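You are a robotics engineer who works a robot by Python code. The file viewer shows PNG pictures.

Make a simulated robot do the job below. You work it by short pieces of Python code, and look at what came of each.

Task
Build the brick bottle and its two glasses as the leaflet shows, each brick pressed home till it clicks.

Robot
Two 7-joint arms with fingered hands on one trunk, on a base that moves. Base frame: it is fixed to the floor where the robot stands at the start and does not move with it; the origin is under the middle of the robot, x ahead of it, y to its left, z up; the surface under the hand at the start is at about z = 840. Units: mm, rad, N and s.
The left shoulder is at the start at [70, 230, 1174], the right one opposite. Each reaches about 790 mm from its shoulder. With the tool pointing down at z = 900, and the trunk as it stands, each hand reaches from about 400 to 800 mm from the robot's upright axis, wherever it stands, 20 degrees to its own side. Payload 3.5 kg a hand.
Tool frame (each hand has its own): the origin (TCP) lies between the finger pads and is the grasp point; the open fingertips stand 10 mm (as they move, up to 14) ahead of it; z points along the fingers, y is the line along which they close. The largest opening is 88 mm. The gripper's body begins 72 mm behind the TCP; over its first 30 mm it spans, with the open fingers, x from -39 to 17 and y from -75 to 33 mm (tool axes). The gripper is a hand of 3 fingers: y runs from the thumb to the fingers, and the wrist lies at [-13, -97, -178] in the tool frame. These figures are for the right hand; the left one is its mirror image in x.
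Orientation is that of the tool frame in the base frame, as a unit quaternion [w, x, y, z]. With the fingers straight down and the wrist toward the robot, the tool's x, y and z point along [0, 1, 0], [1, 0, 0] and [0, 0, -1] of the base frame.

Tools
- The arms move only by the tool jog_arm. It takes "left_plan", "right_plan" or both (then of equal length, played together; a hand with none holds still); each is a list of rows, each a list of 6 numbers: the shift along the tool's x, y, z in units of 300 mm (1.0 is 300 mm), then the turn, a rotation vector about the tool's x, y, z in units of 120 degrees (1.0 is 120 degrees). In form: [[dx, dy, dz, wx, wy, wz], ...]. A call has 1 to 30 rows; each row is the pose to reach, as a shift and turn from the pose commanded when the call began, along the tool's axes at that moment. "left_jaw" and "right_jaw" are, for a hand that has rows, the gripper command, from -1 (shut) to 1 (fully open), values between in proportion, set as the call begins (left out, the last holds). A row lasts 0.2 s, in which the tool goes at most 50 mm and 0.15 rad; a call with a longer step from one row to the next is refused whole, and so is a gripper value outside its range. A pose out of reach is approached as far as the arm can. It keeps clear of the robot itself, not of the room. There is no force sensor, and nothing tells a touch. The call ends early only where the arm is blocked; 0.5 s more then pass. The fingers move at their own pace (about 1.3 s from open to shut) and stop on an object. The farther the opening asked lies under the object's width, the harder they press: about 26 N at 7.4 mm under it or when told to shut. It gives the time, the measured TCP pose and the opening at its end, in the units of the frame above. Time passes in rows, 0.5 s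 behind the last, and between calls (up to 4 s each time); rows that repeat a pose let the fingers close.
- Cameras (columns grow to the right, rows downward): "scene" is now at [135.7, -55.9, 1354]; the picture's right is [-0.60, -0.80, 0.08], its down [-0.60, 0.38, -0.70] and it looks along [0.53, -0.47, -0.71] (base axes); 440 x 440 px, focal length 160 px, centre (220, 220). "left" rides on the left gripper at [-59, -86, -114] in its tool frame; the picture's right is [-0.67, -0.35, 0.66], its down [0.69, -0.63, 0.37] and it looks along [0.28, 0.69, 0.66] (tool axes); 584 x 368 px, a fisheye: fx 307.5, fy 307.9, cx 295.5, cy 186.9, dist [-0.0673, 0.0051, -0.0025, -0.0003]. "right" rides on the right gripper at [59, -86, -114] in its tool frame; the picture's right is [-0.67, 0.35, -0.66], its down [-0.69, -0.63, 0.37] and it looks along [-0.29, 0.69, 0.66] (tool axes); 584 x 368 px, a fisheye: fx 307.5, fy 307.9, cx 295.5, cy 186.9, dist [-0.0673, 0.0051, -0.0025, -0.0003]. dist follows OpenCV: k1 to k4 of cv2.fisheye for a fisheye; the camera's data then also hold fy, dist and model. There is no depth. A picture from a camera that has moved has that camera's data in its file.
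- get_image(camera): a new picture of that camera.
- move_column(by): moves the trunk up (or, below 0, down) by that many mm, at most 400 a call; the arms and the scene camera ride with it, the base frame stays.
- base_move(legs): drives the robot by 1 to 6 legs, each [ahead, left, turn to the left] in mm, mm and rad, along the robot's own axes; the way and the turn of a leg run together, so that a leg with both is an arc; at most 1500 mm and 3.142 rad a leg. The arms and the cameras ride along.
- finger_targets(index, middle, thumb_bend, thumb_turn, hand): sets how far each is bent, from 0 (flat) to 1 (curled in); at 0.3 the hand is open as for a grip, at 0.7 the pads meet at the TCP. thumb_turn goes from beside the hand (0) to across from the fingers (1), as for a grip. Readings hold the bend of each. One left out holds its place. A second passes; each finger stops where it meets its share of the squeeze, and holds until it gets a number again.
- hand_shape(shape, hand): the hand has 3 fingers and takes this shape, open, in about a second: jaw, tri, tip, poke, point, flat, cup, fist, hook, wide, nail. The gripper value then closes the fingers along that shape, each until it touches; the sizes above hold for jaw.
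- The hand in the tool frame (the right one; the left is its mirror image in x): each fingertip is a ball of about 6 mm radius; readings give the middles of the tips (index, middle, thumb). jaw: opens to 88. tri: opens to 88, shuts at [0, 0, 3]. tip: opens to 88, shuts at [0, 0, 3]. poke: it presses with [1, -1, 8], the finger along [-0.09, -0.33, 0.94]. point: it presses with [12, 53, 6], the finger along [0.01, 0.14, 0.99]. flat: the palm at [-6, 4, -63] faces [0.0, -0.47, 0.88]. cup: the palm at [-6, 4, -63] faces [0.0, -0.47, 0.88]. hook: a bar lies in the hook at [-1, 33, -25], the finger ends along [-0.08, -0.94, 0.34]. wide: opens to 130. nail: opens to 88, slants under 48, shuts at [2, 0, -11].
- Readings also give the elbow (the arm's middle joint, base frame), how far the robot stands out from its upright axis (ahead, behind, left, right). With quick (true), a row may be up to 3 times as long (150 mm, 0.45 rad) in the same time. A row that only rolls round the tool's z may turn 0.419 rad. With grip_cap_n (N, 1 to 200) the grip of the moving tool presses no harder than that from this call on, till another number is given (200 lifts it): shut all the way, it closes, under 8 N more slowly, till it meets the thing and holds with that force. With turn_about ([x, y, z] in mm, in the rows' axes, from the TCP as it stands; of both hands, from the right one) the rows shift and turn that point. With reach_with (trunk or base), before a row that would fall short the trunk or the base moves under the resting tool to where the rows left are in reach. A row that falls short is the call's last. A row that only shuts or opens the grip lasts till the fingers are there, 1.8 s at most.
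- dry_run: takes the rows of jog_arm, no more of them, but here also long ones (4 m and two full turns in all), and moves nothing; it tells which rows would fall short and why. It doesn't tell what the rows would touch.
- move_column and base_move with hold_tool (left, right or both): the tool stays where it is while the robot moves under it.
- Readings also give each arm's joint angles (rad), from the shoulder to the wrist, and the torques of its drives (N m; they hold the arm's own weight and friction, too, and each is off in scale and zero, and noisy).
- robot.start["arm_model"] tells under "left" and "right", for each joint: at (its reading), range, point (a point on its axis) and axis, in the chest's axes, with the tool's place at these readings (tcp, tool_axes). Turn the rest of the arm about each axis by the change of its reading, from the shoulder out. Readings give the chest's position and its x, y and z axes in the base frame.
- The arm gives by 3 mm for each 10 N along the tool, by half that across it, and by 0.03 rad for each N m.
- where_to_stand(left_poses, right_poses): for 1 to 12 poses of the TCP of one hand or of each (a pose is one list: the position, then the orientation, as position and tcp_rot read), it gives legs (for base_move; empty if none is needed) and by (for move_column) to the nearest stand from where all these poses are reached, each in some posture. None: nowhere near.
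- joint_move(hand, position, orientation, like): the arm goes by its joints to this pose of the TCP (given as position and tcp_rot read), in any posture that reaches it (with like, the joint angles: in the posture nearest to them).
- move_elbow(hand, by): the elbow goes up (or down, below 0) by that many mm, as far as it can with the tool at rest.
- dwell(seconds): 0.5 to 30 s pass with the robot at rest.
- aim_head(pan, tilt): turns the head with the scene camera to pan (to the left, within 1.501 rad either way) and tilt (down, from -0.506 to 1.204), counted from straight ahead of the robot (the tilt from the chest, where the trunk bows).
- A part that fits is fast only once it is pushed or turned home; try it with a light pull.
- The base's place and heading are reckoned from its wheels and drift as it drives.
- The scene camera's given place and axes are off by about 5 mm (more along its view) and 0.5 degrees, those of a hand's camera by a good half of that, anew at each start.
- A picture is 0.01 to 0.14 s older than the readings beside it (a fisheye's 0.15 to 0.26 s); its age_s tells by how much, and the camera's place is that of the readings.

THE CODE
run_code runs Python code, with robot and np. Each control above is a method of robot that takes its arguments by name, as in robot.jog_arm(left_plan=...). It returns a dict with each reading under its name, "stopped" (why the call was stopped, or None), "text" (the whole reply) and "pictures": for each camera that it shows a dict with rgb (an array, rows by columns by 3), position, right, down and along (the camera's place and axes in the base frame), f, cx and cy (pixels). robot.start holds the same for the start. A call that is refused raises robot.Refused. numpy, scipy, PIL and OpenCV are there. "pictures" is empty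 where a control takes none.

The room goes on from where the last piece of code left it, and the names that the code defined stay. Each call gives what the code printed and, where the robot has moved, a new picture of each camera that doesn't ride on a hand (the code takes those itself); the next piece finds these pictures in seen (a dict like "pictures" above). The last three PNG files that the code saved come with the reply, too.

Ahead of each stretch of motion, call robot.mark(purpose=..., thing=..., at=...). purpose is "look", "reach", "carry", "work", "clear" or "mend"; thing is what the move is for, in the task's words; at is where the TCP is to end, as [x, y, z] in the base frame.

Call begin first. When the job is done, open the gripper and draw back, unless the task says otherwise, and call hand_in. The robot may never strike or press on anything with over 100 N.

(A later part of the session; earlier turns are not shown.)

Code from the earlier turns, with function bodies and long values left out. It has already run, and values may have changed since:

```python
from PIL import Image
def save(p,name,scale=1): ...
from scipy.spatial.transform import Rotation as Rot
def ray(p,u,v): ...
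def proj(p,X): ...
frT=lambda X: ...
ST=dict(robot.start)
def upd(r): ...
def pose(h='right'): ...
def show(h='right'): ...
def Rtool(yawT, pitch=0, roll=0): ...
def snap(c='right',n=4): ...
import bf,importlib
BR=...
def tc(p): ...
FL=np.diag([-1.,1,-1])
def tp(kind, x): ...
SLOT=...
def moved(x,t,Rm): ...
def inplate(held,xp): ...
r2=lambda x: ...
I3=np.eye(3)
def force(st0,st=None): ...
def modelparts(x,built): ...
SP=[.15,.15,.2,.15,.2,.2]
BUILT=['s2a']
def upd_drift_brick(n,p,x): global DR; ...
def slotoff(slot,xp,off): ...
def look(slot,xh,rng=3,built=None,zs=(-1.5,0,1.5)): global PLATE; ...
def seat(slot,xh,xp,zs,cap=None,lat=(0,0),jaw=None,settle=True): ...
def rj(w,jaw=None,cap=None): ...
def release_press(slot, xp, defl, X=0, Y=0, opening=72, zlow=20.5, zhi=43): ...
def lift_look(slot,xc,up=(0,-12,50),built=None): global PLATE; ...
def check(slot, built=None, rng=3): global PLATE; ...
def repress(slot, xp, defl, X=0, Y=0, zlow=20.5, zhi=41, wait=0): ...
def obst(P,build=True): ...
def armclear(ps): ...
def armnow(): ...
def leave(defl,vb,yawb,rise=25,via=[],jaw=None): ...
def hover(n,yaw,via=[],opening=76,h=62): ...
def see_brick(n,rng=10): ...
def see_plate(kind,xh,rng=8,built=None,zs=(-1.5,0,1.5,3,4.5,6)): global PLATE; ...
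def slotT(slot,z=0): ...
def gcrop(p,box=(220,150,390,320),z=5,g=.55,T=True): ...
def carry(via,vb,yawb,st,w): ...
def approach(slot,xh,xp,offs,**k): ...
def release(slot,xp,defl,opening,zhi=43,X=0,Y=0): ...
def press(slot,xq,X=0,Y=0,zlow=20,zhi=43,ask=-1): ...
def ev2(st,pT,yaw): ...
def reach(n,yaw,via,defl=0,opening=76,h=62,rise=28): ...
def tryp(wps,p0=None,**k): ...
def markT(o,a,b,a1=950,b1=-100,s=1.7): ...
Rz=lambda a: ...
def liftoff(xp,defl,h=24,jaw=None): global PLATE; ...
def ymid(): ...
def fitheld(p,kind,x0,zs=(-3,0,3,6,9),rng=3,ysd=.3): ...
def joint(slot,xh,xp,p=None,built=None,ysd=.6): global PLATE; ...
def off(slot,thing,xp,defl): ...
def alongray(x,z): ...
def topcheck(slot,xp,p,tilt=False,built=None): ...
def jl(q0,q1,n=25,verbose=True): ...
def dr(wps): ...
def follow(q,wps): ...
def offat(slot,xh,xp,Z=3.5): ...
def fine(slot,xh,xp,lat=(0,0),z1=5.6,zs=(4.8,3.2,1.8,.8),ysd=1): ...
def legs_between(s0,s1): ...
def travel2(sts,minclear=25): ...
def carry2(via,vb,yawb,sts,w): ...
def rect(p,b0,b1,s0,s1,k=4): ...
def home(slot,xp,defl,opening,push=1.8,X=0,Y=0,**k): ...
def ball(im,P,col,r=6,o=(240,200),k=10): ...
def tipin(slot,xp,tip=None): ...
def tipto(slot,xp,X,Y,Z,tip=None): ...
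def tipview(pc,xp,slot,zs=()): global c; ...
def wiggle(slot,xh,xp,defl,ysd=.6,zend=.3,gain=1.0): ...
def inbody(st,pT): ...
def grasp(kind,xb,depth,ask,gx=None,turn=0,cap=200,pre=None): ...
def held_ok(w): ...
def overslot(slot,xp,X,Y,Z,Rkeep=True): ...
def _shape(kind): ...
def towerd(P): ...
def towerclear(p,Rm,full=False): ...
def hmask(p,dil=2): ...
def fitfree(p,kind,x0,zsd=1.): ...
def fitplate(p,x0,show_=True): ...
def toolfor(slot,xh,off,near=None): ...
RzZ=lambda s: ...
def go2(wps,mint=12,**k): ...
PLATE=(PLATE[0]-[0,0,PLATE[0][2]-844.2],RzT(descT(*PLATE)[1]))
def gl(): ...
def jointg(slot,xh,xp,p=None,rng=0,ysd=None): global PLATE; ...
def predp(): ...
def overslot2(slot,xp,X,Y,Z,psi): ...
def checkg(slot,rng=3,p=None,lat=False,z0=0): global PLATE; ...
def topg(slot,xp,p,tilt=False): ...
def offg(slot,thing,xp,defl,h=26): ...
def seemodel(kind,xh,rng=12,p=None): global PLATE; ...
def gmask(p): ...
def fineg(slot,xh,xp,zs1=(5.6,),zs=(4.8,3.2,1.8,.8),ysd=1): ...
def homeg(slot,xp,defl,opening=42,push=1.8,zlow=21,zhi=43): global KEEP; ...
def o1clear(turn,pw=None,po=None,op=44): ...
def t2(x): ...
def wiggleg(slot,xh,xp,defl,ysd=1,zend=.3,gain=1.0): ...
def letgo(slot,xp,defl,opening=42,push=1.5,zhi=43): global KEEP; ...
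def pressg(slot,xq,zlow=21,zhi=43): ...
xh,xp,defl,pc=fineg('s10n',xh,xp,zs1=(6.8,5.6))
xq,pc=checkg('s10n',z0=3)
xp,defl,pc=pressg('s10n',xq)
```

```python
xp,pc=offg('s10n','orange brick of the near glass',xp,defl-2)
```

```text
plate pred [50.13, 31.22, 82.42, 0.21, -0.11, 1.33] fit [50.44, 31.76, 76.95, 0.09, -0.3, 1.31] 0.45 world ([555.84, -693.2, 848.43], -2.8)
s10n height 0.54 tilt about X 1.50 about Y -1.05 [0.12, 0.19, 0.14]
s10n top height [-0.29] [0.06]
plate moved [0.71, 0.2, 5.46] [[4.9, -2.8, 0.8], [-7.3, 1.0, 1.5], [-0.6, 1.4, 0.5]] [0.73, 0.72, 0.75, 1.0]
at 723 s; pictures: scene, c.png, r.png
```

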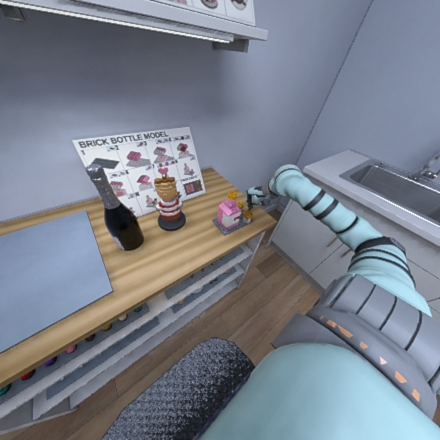

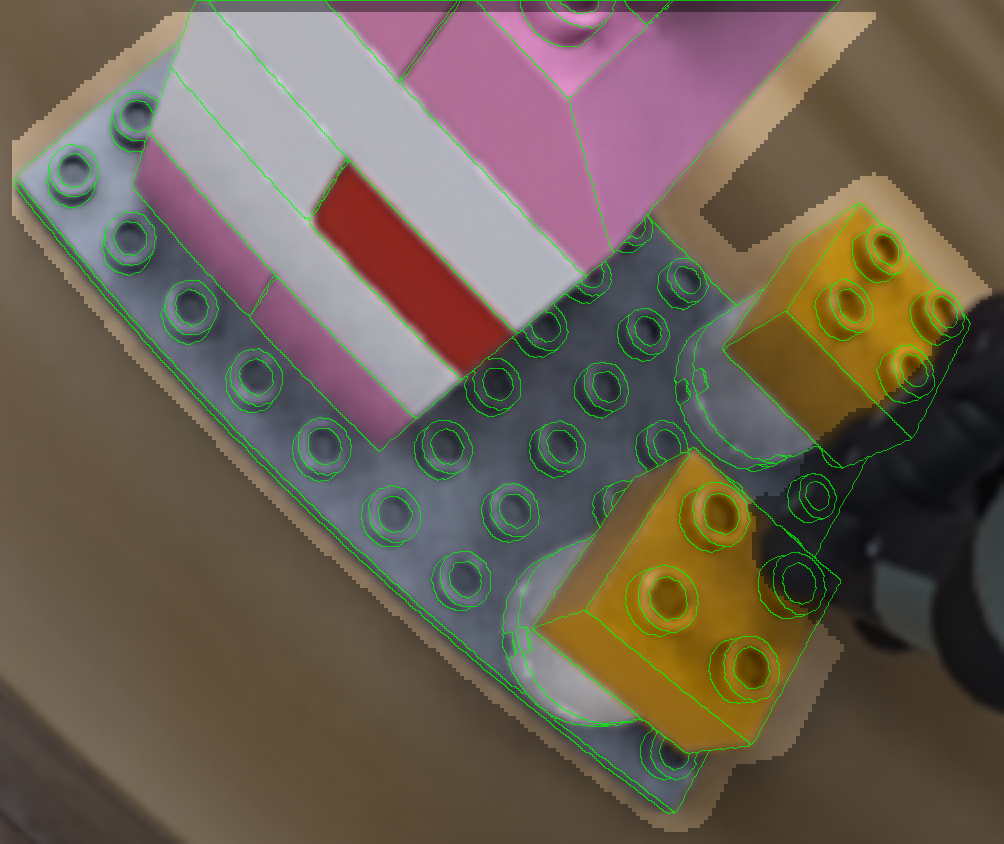

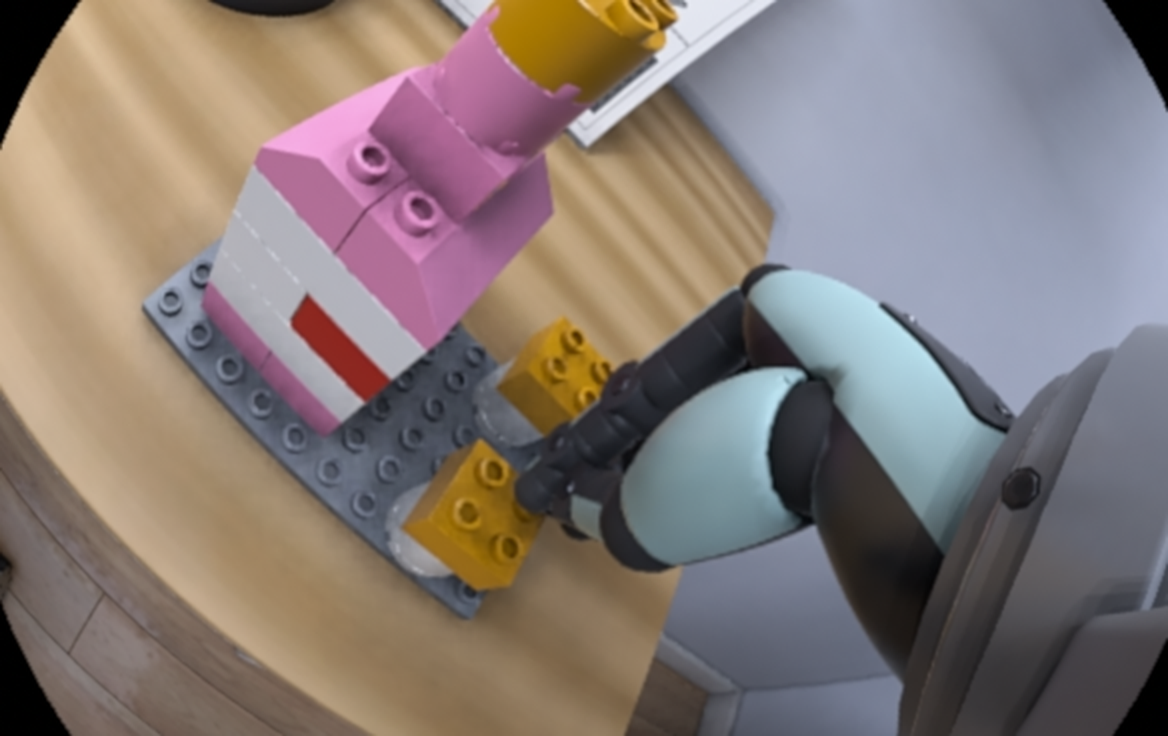

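```python
upd(robot.dwell(seconds=.5));p=snap('right',24)
xp,pc=checkg('s10n',p=p);topg('s10n',xp,pc)
def free6(slot,xp,p,built,lat=True,mask=None,show_=True):
    built=[s for s in built if s!=slot];c=tc(p);m=gmask(p) if mask is None else mask
    def f(y):
        k,pos,Rk=slotoff(slot,y[:6],(y[9]*lat,y[10]*lat,y[6]));_,pp,Rp=tp('base',y[:6])
        return modelparts(y[:6],built)+[(k,pos,Rp@Rot.from_rotvec(np.radians([y[7],y[8],y[11]])).as_matrix()@Rp.T@Rk)]
    y0=list(xp)+[0]*6;v=bf.View(c,ray,proj,f(np.array(y0)),mask=m,ss=3,margin=5)
    y,sd=bf.fit([v],lambda y:[f(y)],y0,SP+[.25,.6,.8,.25,.25,.6],iters=8);print(slot,'z,tx,ty,dx,dy,yaw',r2(y[6:]),r2(sd[6:]));return v
v=free6('s10n',xp,p,gl()+['s10n']);Image.fromarray(bf.overlay(v,6)).save('c.png')
v=free6('s10f',xp,p,gl()+['s10n'])
Image.fromarray(p['rgb'][140:310,170:330]).resize((1120,1190),Image.BICUBIC).save('z.png')
```

```text
plate pred [50.65, 31.77, 76.64, 0.08, -0.31, 1.28] fit [50.71, 31.38, 81.64, 0.11, -0.28, 1.33] 0.46 world ([555.42, -693.24, 843.44], -2.8)
s10n height 0.45 tilt about X 1.28 about Y -0.87 [0.11, 0.17, 0.14]
s10n top height [-0.27] [0.06]
s10n z,tx,ty,dx,dy,yaw [-0.41, 1.43, -0.52, 0.17, 0.51, 0.12] [0.19, 0.18, 0.21, 0.09, 0.09, 0.16]
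s10f z,tx,ty,dx,dy,yaw [-0.75, 0.62, -0.48, 0.46, 0.95, -0.15] [0.24, 0.25, 0.34, 0.15, 0.25, 0.28]
at 724 s; pictures: scene, r.png, c.png, z.png
```

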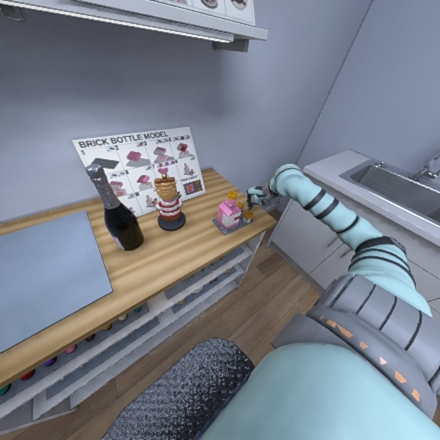

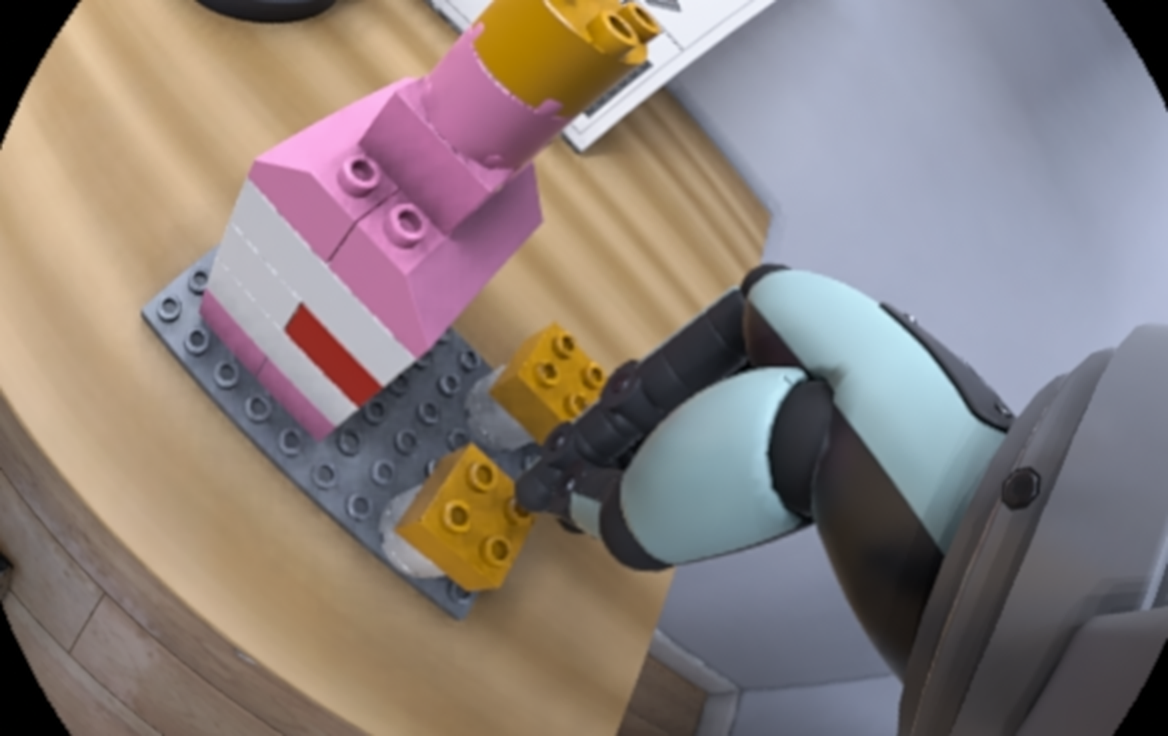

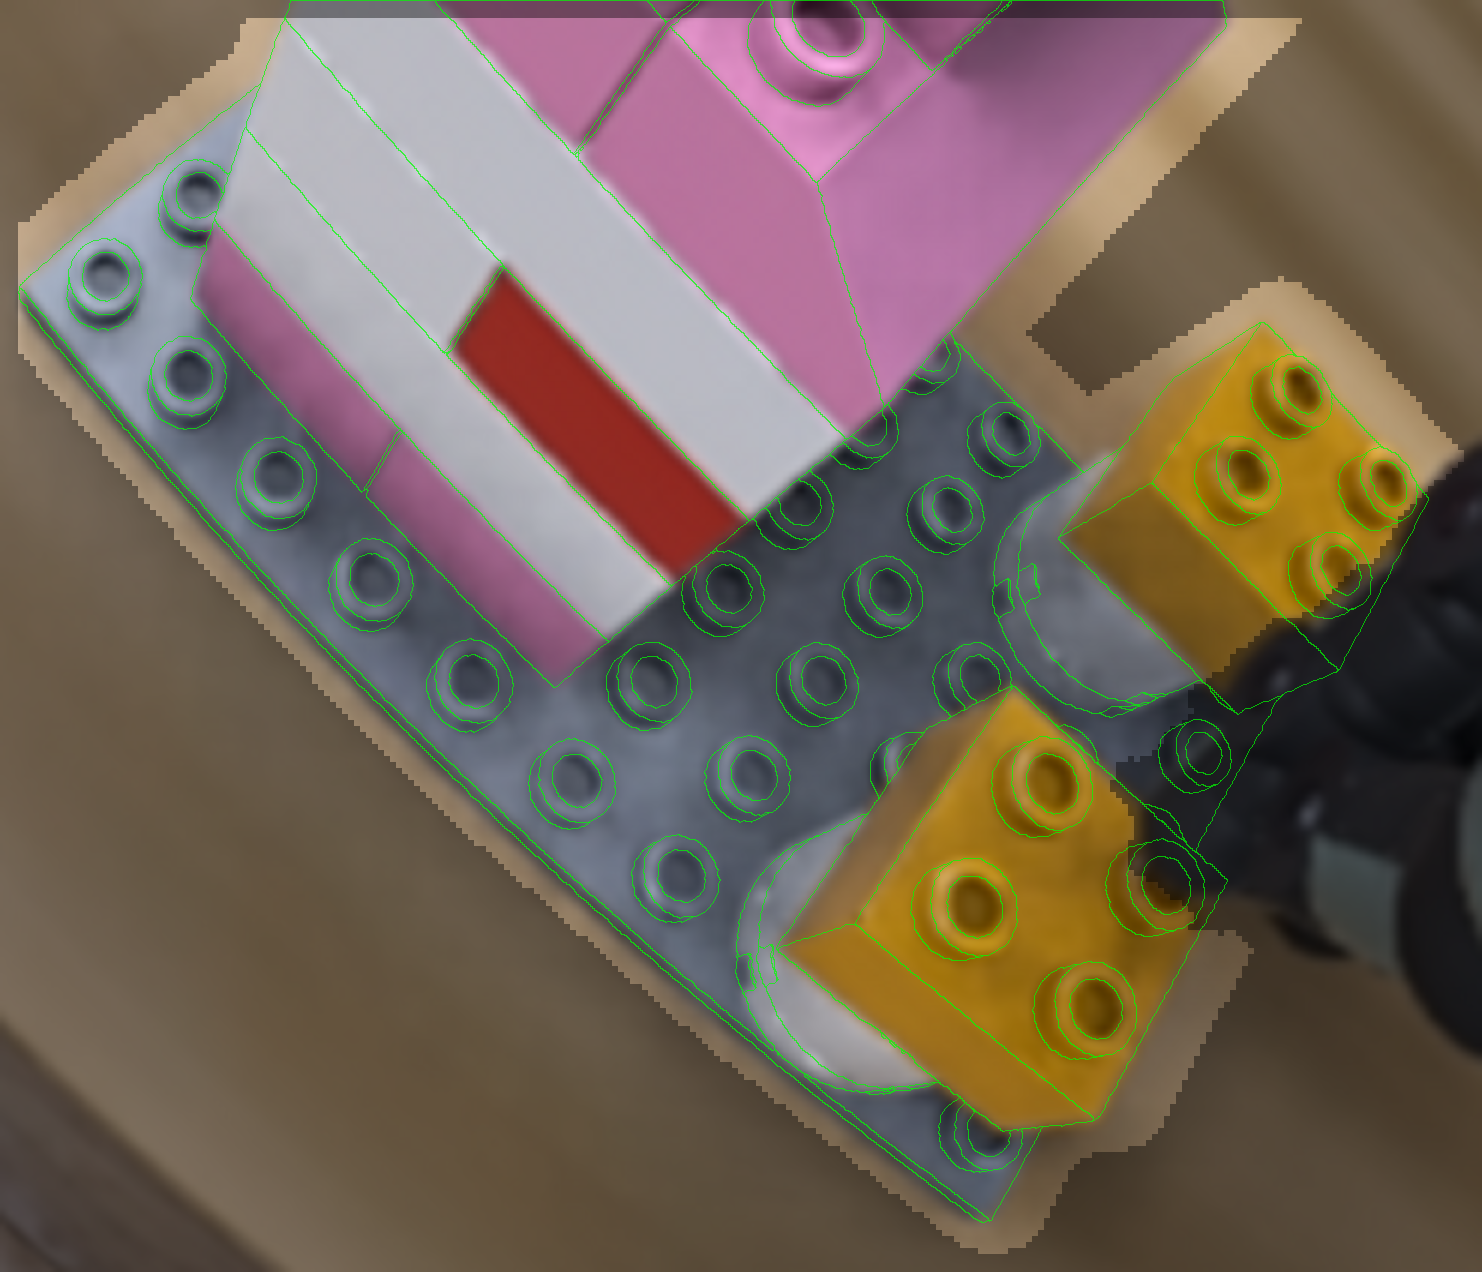

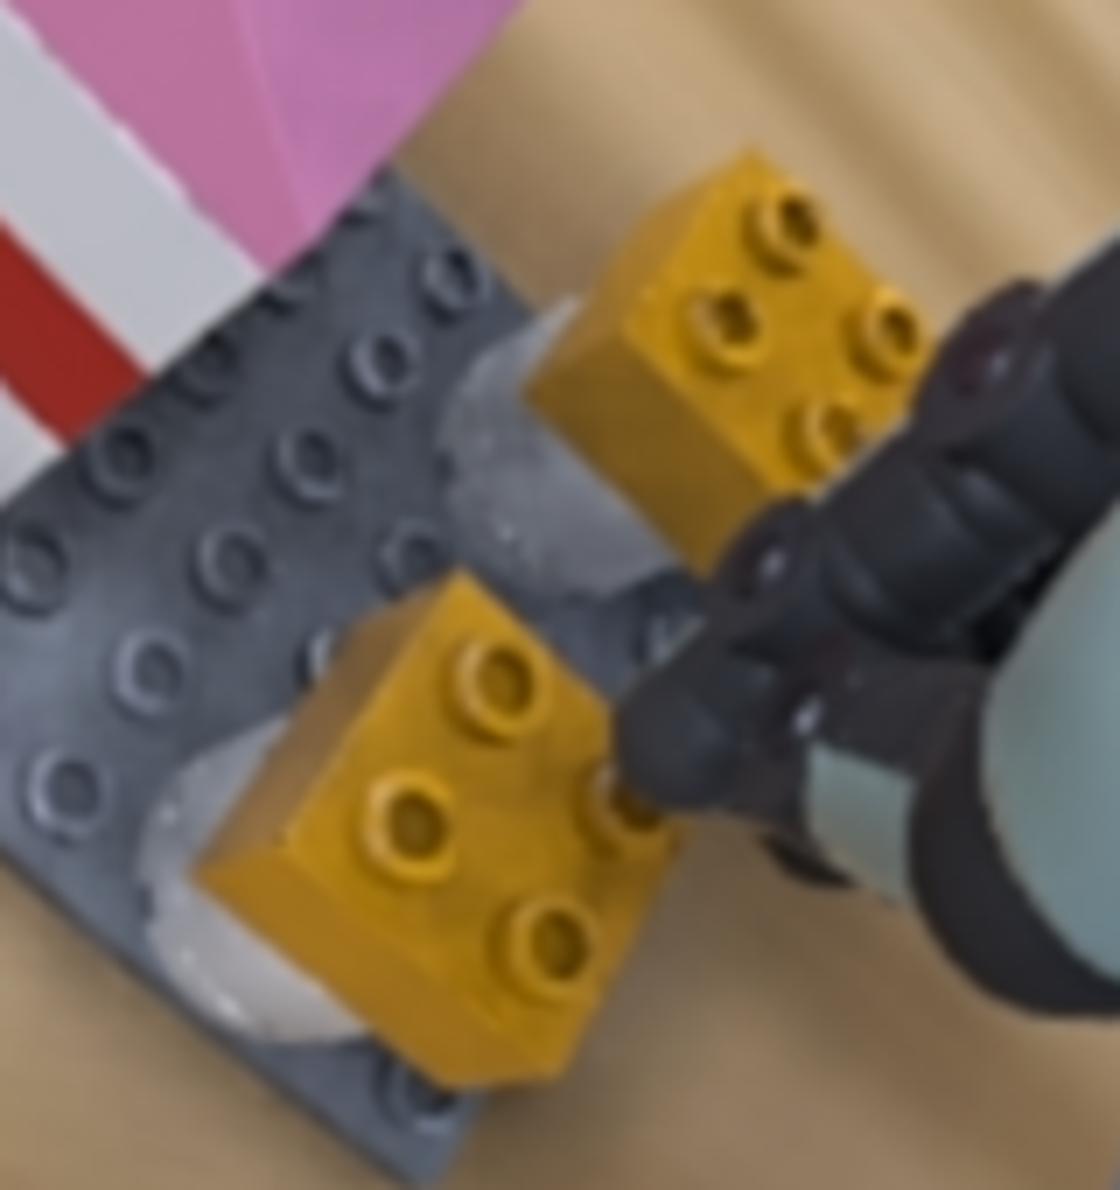

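```python
robot.mark(purpose='work',thing='orange brick of the near glass',at=list(PLATE[0]+PLATE[1]@np.array([49,-29.5,55.])))
w=[overslot('s10n',xp,1,2.5,z) for z in [46,37,31,25,20.5]]
st0=dict(ST);rj(w);upd(robot.dwell(seconds=.5));show();print('F',force(st0));xc=moved(xp,*w[-1])
xp,pc=checkg('s10n');defl=xp[2]-xc[2];topg('s10n',xp,pc);print('deflection',defl,'TCP over slot',r2(inplate(('22',np.array([1.0,-1,0]),FL),xp)[0]-SLOT['s10n'][1:4]),ST['right_fingertips'])
```

```text
right t=725.6 pos [ 240.5 -874.5  901.5] T [ 521.9 -741.7  901.5] yawT -2.8 z-axis [   -2.   -16. -1000.] open 0.0 q [-0.042, 1.155, 0.337, 1.96, 1.456, -1.426, 0.684] base [-5.3, -280.7, -0.343]
F [ -3.9   2.1 -14.4]
plate pred [51.01, 30.58, 57.16, -0.1, 0.33, 0.7] fit [50.39, 29.5, 57.04, 0.01, 0.48, 0.66] 0.46 world ([554.3, -693.8, 843.56], -2.9)
s10n height 0.23 tilt about X 0.97 about Y -0.40 [0.12, 0.21, 0.15]
s10n top height [-0.22] [0.06]
deflection 10.91881402830932 TCP over slot [0.73, 1.0, 31.72] [[4.9, -2.8, 0.8], [-8.0, -0.4, 1.1], [-1.1, 1.8, -0.1]]
at 726 s; pictures: scene, c.png, r.png
```

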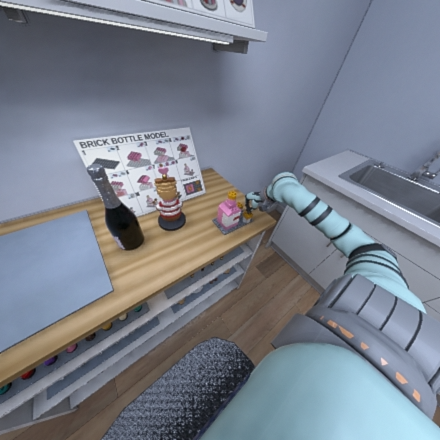

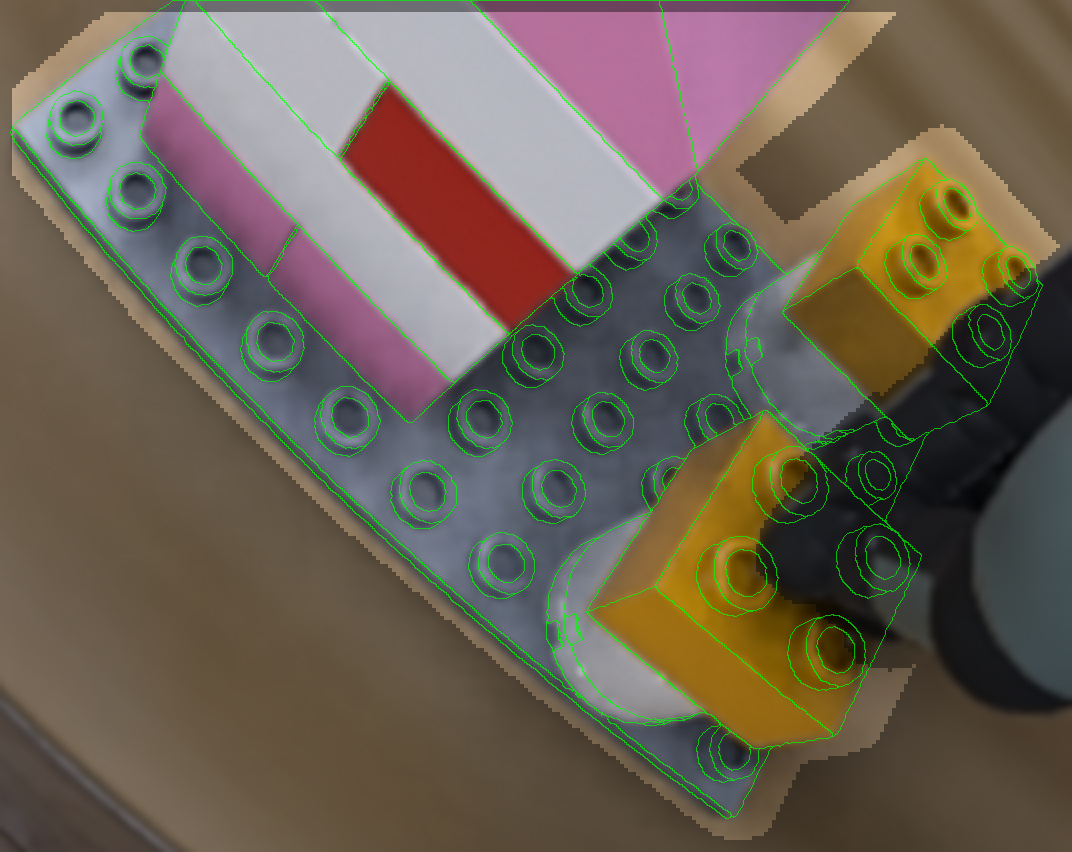

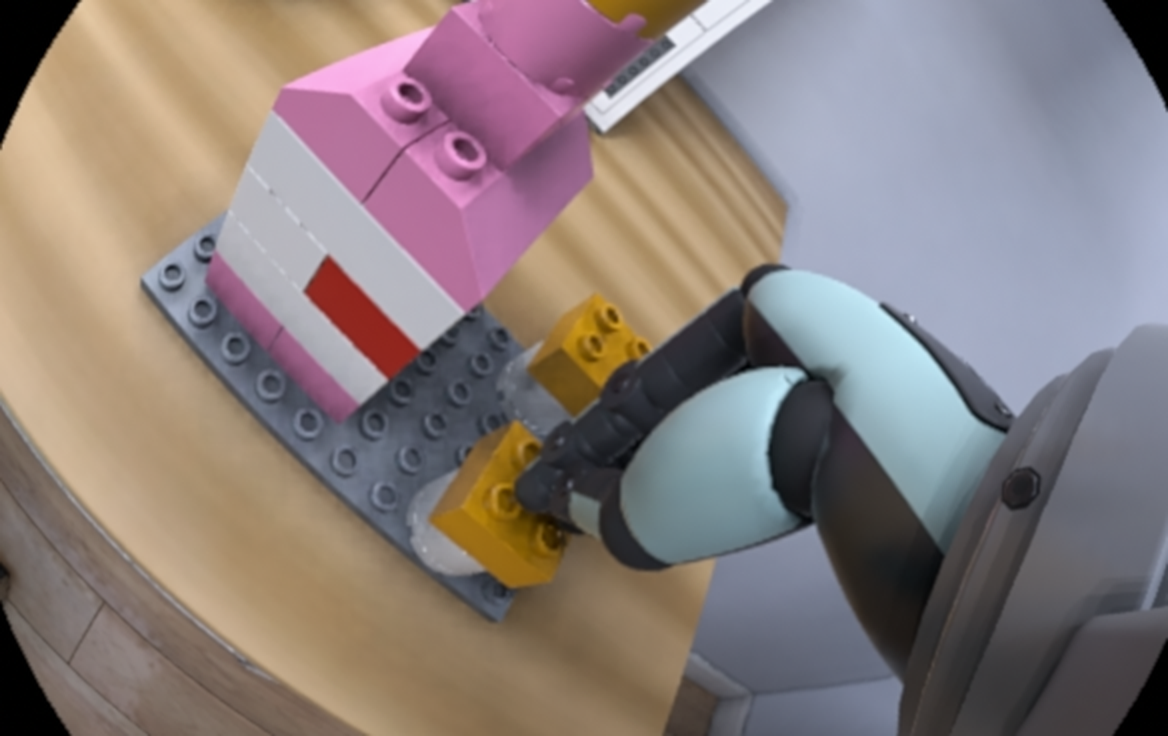

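```python
BUILT.append('s10n')
goal=frT([505,-775,1015])
robot.mark(purpose='clear',thing='brick bottle and its two glasses',at=list(goal))
_,pp,Rp=tp('base',xp);up=Rp[:,2]
rj([(up*defl*.7,I3),(up*(defl+4),I3),(up*(defl+18),I3),(up*(defl+36),I3)])
go2([(frT([518,-752,975]),Rtool(-3)),(goal,Rtool(-3))],jaw=1,mint=20,cap=200);upd(robot.dwell(seconds=1.))
print(ST['right_opening'],ST['right_fingertips'],towerclear(*pose()))
p=snap('right',24);save(p,'r.png',2);xp,cst=seemodel(None,None,p=p,rng=5)
ps=snap('scene',8);Image.fromarray(ps['rgb'][120:270,60:290]).resize((1150,750),Image.LANCZOS).save('z.png')
```

```text
tower clear (40, 0)
rows 4 clear 240 elbow [ 142.  -801.5 1082. ]
right t=728.0 pos [ 214.2 -900.3 1014.4] T [ 505.9 -774.9 1014.4] yawT -2.8 z-axis [    4.     5. -1000.] open 82.7 q [-0.124, 1.353, 0.651, 1.904, 1.834, -1.614, 0.698] base [-5.2, -280.7, -0.343]
88.0 [[4.5, 50.7, 1.8], [-9.5, 50.4, 3.0], [-0.3, -51.1, 1.1]] 89.6548111540745
plate pred [82.35, 43.92, 170.5, 0.15, 0.17, -0.22] fit [82.26, 46.01, 171.2, -0.12, 0.11, -0.33] [0.03, 0.03, 0.07, 0.02, 0.02, 0.02] 0.57
world ([556.39, -693.99, 842.85], -2.6)
at 729 s; pictures: scene, r.png, c.png, z.png
```

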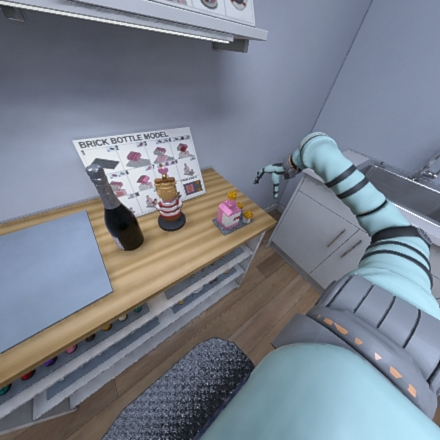

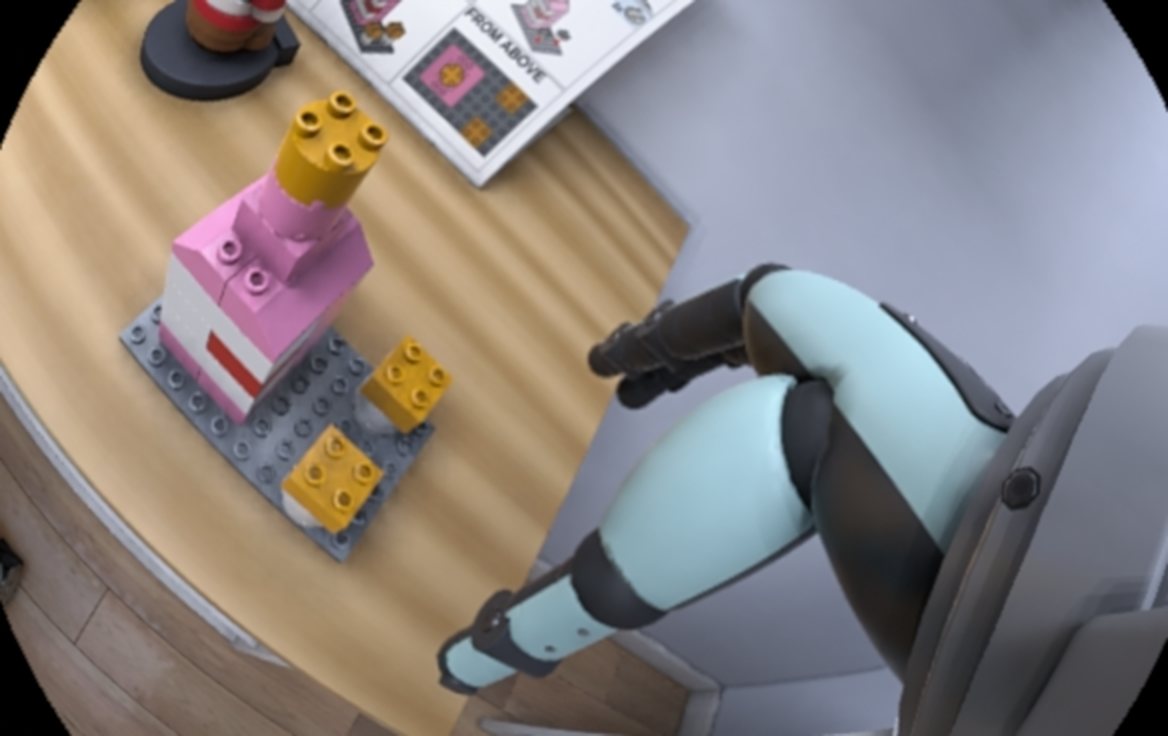

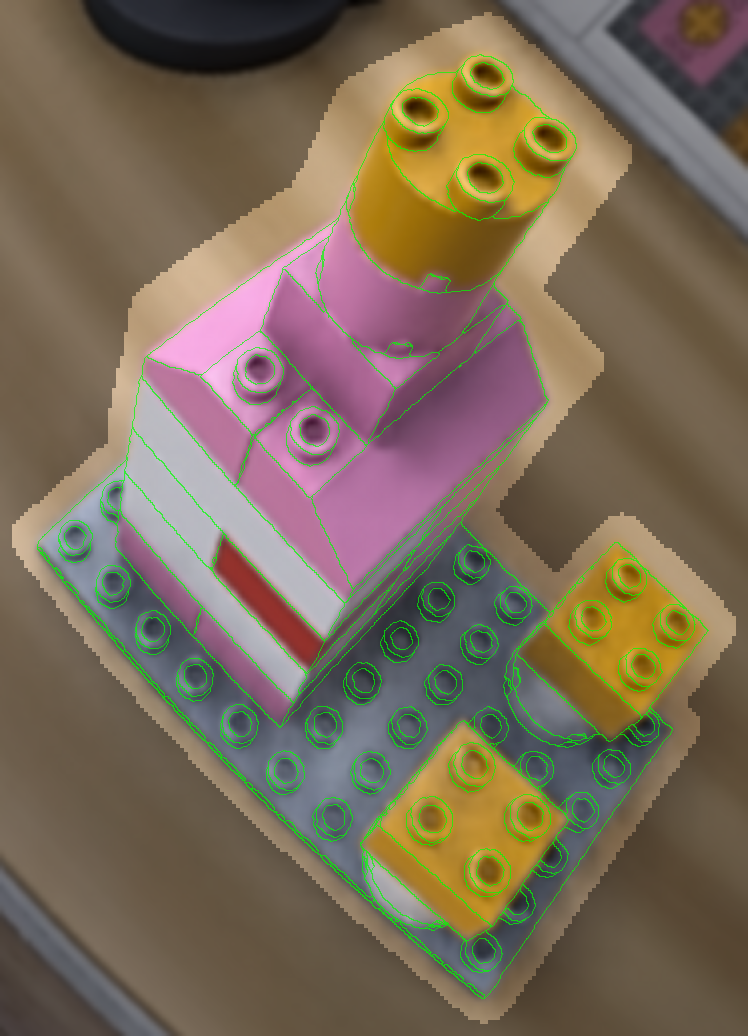

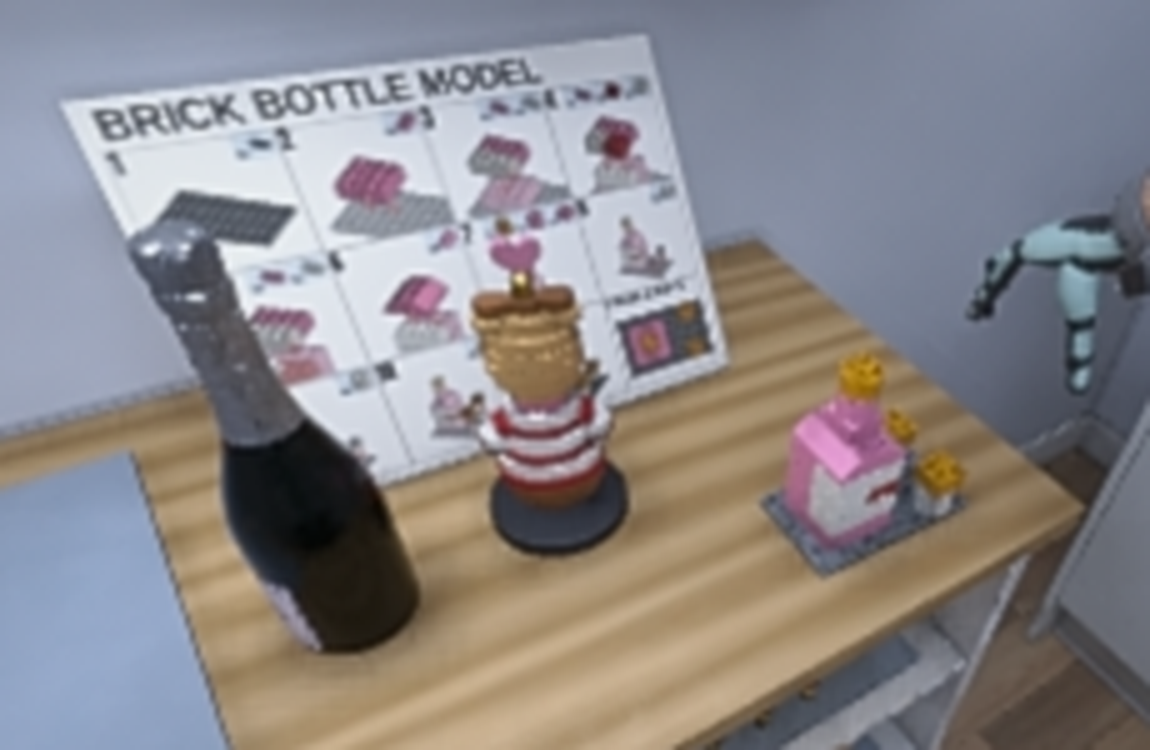

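```python
c=tc(p);m=hmask(p);tops=['s7c','s10f','s10n'];rest=[s for s in BUILT if s not in tops]
f=lambda y:modelparts(y[:6],rest)+[slotoff(s,y[:6],(0,0,y[6+i])) for i,s in enumerate(tops)]
y0=list(xp)+[0,0,0];v=bf.View(c,ray,proj,f(np.array(y0)),mask=m,ss=3,margin=5)
y,sd=bf.fit([v],lambda y:[f(y)],y0,SP+[.25]*3,iters=8);print(dict(zip(tops,r2(y[6:]))),r2(sd[6:]));print(len(BUILT),set(SLOT)-set(BUILT),BR)
```

```text
{'s7c': -0.11, 's10f': -0.18, 's10n': -0.12} [0.06, 0.14, 0.14]
20 set() {}
at 729 s; pictures: none, as the robot has not moved
```

Request:
hand_in()

```text
Handed in.
```

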